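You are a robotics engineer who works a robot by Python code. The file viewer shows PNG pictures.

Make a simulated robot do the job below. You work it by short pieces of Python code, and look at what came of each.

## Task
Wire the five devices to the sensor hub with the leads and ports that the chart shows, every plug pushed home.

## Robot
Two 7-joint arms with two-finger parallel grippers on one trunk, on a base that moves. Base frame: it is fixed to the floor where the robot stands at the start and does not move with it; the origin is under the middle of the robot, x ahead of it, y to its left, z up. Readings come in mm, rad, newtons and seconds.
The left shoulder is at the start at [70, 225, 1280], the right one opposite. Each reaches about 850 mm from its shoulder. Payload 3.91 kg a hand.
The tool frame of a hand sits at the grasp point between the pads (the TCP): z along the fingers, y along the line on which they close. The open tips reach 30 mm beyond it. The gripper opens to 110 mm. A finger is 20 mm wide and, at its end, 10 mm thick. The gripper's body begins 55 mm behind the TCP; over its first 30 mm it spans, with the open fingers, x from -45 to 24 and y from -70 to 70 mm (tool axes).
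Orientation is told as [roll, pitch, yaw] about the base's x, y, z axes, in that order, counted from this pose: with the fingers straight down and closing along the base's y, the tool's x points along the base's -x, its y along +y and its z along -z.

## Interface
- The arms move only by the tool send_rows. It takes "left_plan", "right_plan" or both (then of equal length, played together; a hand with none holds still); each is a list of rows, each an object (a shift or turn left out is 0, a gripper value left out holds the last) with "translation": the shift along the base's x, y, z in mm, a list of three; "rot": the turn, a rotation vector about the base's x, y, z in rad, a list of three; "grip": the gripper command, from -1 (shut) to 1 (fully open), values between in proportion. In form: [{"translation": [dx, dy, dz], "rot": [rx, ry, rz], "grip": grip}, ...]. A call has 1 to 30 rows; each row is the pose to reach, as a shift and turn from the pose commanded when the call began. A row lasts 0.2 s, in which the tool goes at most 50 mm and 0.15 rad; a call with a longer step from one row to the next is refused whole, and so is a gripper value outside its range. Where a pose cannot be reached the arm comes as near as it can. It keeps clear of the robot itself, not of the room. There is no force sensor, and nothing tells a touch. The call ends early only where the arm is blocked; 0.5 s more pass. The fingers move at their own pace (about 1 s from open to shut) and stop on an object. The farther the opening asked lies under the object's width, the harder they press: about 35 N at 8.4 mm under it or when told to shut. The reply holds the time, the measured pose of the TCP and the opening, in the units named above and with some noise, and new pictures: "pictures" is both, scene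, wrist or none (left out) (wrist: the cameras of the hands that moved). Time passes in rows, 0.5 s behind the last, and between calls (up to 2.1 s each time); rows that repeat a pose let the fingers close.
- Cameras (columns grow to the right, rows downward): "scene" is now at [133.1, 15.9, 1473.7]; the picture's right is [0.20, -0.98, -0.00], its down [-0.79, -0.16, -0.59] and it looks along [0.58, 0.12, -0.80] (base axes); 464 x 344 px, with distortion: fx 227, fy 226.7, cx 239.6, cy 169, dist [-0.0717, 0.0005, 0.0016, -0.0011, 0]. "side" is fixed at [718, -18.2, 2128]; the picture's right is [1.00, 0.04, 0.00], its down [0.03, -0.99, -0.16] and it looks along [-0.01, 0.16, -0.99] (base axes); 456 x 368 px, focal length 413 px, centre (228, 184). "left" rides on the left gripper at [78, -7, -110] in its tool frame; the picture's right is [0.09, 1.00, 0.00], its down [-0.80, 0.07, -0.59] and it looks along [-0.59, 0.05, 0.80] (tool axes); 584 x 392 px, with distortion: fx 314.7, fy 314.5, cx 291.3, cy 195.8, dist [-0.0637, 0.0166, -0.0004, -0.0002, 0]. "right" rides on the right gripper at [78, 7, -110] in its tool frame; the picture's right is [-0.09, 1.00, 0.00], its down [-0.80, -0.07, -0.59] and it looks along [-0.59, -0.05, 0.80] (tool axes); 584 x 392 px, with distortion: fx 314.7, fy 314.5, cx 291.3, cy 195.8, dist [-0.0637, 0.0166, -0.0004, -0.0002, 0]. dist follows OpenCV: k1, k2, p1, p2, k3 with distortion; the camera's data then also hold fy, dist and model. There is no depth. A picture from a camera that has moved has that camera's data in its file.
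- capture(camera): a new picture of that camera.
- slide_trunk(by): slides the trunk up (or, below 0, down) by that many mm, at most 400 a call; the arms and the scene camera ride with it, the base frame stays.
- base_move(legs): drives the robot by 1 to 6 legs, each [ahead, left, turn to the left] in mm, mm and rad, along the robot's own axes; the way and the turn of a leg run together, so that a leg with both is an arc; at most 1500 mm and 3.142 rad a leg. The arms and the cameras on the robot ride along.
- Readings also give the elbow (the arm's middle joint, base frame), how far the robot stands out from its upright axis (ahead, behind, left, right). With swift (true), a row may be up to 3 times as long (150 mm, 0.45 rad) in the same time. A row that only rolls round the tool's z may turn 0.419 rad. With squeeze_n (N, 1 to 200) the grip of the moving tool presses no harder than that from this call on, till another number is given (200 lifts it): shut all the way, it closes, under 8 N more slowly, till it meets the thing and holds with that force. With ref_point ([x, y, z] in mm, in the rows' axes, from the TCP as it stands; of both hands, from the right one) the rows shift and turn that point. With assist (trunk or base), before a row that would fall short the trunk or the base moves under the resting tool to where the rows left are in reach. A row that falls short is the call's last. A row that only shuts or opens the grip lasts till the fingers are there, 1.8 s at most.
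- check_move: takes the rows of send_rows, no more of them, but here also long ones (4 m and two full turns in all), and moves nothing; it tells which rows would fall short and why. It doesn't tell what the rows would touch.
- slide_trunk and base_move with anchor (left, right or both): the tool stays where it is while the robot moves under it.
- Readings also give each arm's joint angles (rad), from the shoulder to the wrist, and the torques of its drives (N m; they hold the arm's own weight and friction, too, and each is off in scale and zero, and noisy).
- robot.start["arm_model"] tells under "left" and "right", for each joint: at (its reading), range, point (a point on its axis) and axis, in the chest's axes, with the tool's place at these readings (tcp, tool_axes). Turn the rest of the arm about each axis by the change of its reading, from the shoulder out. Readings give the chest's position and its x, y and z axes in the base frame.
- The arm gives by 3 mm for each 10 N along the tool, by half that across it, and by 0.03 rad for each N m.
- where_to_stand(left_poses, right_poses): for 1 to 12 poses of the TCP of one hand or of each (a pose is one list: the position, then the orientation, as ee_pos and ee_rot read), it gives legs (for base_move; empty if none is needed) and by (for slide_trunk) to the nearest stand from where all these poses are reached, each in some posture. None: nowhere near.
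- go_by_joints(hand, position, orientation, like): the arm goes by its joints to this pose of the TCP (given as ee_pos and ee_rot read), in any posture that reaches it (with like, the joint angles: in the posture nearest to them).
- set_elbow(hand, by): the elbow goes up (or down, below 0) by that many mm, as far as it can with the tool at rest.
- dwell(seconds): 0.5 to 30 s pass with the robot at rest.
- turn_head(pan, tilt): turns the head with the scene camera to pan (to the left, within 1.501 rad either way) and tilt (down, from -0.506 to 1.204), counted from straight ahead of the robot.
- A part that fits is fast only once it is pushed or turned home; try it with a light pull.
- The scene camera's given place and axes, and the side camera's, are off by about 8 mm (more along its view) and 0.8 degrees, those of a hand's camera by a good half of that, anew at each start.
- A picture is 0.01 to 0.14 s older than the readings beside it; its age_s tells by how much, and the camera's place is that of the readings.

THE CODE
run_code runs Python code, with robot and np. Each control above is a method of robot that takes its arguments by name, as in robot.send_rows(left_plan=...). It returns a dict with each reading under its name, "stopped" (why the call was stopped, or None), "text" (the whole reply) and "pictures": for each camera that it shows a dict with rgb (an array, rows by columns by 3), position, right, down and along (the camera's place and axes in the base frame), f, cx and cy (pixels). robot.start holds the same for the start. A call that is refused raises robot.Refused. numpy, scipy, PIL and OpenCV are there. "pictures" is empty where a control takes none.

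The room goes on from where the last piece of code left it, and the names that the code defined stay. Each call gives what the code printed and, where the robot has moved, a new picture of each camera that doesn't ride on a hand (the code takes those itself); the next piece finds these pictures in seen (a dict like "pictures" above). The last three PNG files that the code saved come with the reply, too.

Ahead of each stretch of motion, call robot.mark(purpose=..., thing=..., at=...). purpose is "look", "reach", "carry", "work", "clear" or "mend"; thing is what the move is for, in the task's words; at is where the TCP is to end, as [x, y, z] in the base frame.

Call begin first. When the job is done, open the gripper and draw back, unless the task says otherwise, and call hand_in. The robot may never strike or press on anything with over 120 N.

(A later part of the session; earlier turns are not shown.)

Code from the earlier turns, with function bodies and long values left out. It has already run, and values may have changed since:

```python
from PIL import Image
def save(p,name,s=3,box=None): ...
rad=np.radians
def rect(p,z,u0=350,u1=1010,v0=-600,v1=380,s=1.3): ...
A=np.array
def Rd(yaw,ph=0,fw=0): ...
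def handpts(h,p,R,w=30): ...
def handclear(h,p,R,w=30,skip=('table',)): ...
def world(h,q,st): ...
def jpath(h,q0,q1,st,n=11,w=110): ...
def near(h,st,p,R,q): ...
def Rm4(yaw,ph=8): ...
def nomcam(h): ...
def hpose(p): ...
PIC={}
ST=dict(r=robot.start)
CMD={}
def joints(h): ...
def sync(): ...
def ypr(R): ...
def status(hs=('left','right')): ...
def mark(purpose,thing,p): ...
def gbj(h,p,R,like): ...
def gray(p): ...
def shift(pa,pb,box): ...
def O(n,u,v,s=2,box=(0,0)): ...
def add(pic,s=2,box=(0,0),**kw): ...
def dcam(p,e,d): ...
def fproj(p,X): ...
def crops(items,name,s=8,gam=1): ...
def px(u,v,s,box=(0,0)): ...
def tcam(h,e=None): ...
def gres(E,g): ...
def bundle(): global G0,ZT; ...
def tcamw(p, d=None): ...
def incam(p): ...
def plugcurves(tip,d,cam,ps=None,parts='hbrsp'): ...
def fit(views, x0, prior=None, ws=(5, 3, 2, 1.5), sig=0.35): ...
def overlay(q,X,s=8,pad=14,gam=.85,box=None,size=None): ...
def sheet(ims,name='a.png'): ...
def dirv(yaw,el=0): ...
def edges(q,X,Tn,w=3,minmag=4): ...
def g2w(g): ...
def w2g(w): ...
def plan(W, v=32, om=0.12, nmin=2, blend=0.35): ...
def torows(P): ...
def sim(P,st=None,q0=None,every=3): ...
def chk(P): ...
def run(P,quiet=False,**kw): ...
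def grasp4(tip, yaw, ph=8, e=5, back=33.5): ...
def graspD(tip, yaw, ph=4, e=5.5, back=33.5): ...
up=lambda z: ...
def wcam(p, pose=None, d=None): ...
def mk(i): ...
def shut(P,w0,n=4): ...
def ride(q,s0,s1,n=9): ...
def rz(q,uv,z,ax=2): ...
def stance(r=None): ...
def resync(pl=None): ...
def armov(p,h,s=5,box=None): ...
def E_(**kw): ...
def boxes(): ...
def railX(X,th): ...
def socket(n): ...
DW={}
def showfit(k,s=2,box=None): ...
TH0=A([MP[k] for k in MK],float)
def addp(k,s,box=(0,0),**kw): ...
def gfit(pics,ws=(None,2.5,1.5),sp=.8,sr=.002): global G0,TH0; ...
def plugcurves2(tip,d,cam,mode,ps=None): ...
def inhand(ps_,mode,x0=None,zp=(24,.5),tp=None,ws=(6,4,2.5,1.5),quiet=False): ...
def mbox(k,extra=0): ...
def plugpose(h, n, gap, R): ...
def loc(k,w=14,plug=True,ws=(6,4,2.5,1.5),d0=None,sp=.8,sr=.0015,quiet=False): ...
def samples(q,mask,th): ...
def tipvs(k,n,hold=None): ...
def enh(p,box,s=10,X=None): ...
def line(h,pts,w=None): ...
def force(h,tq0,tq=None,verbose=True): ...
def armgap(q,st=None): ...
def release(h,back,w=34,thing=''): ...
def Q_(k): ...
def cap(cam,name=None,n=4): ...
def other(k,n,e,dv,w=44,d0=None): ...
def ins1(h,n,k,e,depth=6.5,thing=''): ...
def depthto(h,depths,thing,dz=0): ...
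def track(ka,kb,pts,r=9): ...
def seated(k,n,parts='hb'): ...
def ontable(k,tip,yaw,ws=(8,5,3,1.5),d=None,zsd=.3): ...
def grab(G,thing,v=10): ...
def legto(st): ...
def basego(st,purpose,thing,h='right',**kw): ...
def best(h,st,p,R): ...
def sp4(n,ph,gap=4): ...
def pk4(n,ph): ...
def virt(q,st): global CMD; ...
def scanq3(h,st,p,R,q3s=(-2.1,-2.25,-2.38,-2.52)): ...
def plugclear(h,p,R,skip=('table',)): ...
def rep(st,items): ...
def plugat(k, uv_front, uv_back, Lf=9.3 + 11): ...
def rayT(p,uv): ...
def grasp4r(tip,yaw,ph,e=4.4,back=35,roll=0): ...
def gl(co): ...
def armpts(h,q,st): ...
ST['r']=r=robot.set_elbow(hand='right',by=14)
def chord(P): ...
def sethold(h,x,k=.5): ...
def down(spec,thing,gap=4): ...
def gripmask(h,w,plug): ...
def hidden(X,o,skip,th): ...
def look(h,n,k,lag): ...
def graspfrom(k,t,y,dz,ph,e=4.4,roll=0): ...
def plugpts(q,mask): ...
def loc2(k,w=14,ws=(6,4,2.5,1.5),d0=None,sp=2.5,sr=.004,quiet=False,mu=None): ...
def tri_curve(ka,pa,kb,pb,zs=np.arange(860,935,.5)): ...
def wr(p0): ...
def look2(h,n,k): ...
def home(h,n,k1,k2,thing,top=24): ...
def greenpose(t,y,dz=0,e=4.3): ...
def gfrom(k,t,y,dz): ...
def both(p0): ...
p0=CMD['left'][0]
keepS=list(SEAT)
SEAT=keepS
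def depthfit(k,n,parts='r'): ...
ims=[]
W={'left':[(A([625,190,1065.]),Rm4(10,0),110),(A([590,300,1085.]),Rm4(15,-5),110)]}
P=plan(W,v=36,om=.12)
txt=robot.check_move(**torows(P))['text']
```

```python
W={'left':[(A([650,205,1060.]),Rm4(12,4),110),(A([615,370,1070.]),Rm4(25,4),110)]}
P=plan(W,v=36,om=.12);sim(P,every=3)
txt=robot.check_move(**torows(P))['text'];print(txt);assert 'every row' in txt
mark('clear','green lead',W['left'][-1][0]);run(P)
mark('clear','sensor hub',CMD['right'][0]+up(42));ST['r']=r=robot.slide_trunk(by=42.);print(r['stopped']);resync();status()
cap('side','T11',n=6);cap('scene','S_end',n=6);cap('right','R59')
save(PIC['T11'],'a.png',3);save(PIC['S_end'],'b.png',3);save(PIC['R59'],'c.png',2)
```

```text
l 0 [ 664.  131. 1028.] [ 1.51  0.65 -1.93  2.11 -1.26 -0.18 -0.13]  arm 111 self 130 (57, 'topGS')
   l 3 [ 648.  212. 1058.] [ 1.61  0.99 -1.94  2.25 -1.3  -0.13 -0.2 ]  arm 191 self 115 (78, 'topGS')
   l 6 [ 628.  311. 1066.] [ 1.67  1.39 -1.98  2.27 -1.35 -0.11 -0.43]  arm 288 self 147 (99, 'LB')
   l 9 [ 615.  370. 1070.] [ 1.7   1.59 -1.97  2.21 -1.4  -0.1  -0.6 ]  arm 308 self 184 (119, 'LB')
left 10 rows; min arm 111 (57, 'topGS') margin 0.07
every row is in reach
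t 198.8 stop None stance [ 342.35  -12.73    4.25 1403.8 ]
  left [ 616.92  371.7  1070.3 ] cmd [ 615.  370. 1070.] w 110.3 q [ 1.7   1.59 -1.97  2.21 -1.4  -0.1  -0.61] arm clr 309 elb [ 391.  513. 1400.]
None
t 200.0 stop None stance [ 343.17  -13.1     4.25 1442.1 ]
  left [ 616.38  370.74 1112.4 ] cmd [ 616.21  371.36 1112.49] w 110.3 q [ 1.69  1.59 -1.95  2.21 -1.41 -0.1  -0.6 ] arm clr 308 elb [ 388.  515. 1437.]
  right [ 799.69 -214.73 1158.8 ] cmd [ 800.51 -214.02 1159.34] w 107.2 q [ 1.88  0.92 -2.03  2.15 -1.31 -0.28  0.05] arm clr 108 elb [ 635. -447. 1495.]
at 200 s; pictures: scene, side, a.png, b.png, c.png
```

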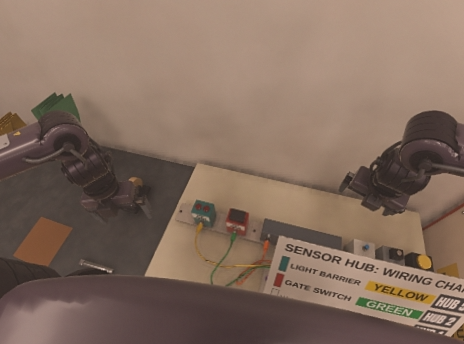

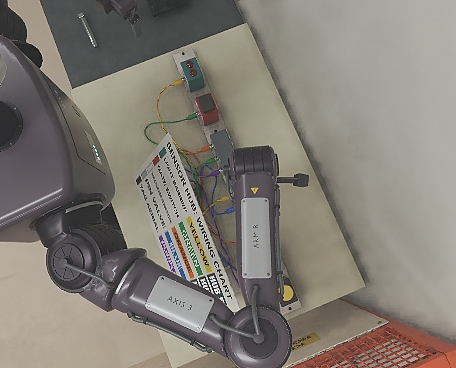

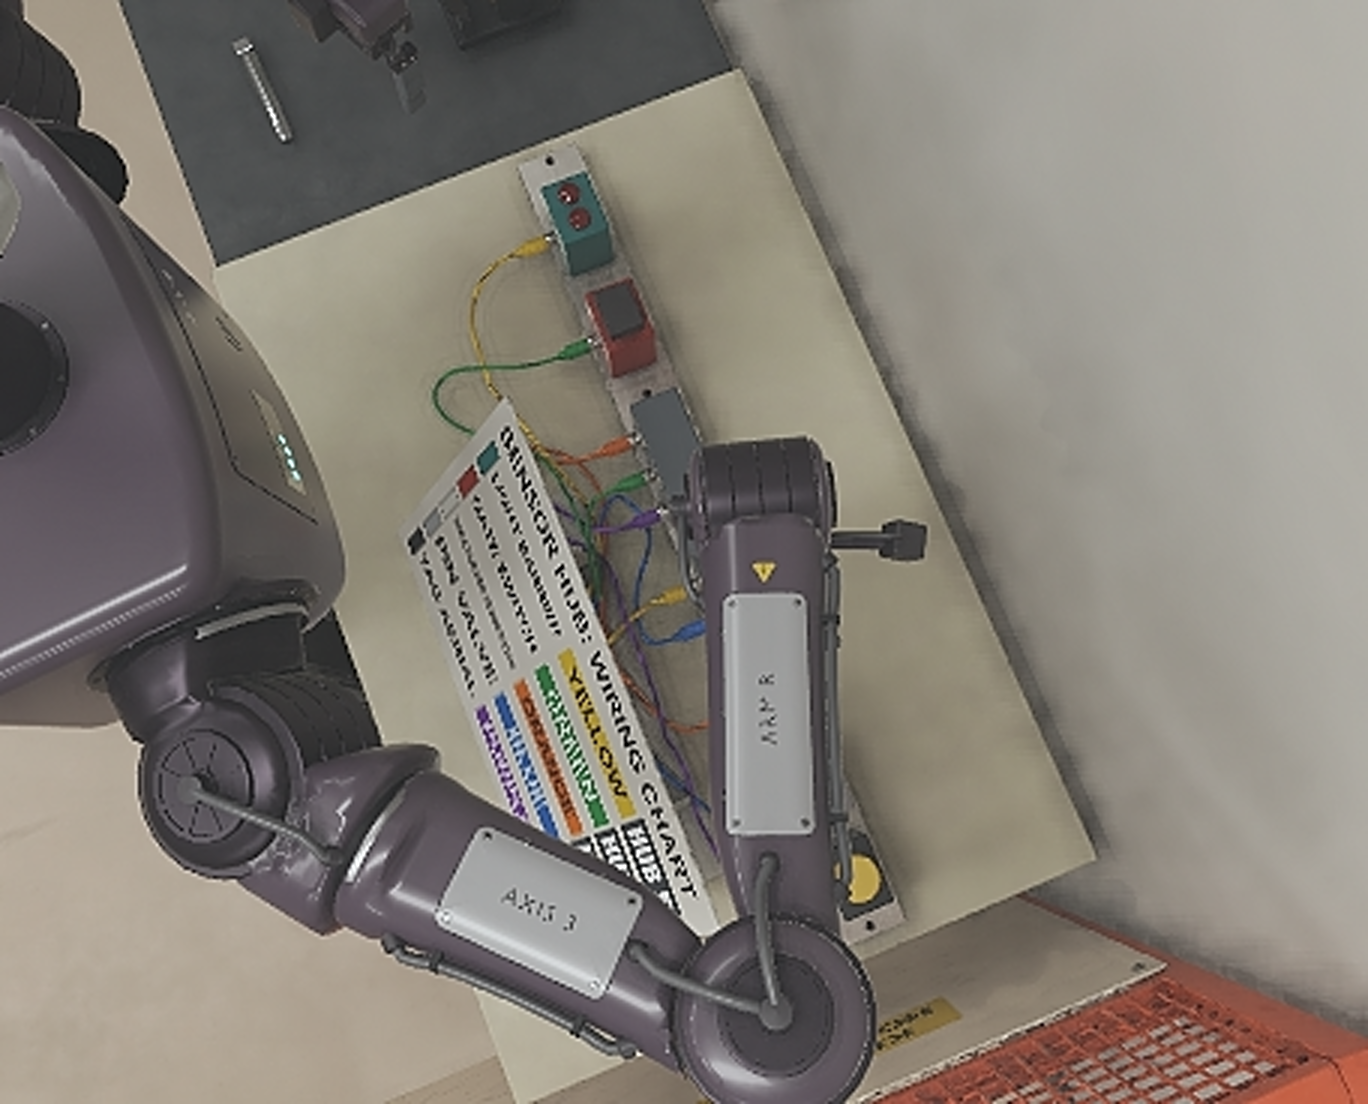

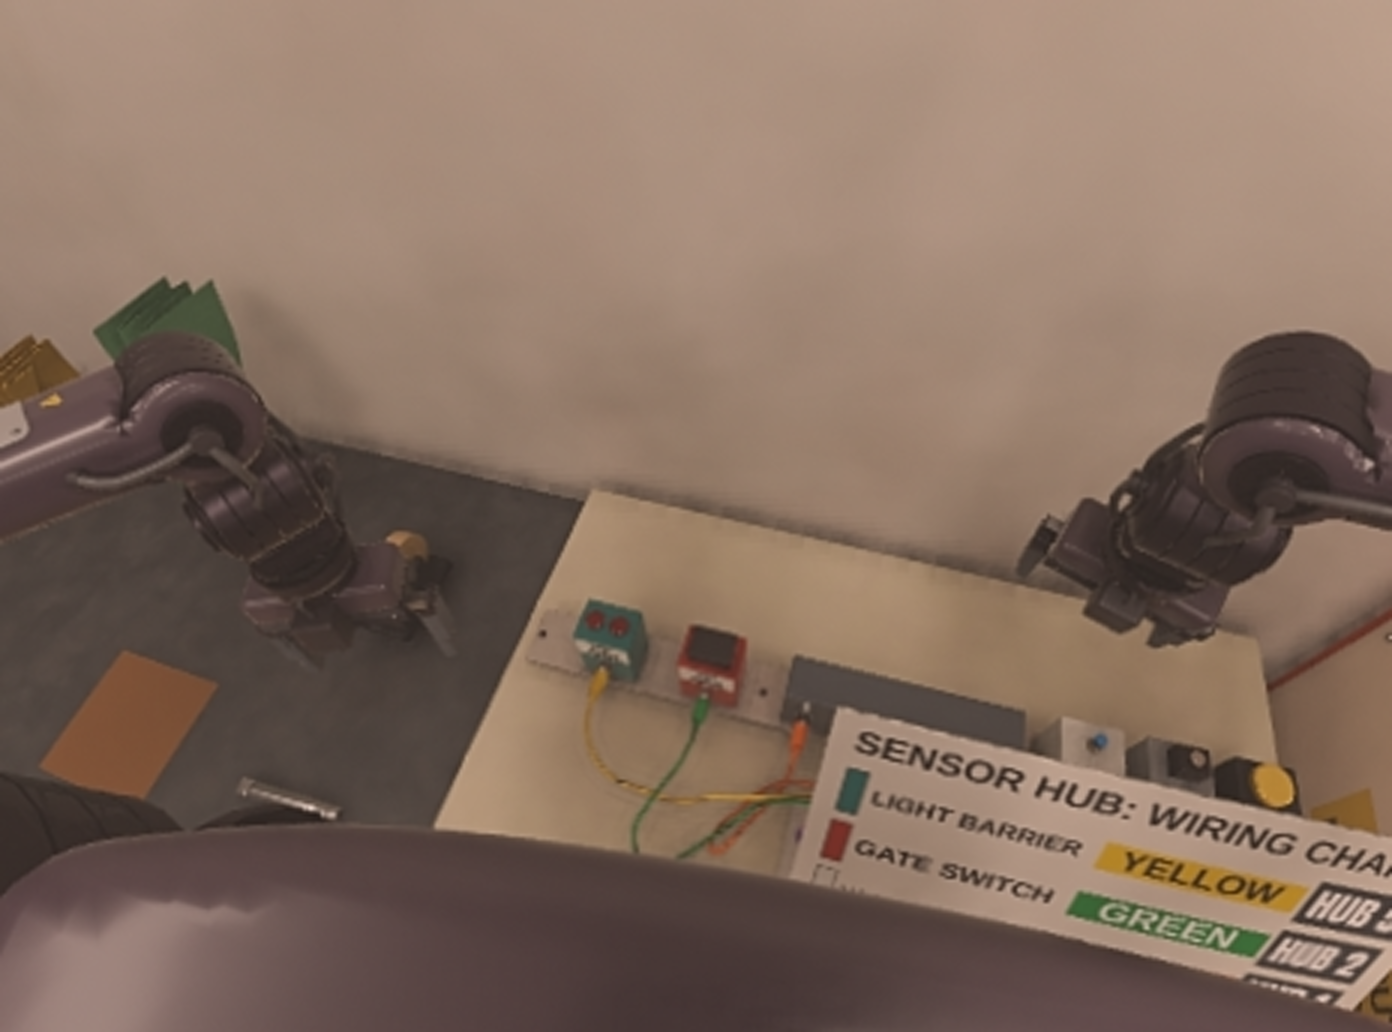

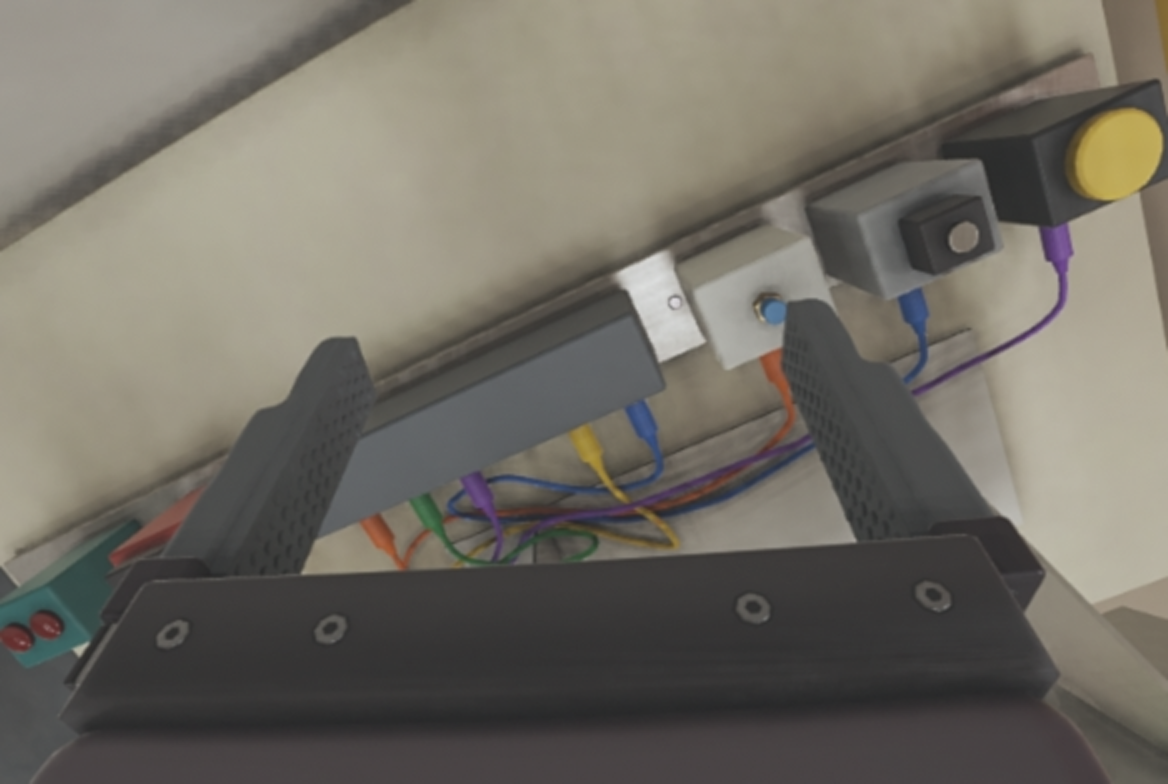

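Request:
hand_in()

```text
Handed in.
```

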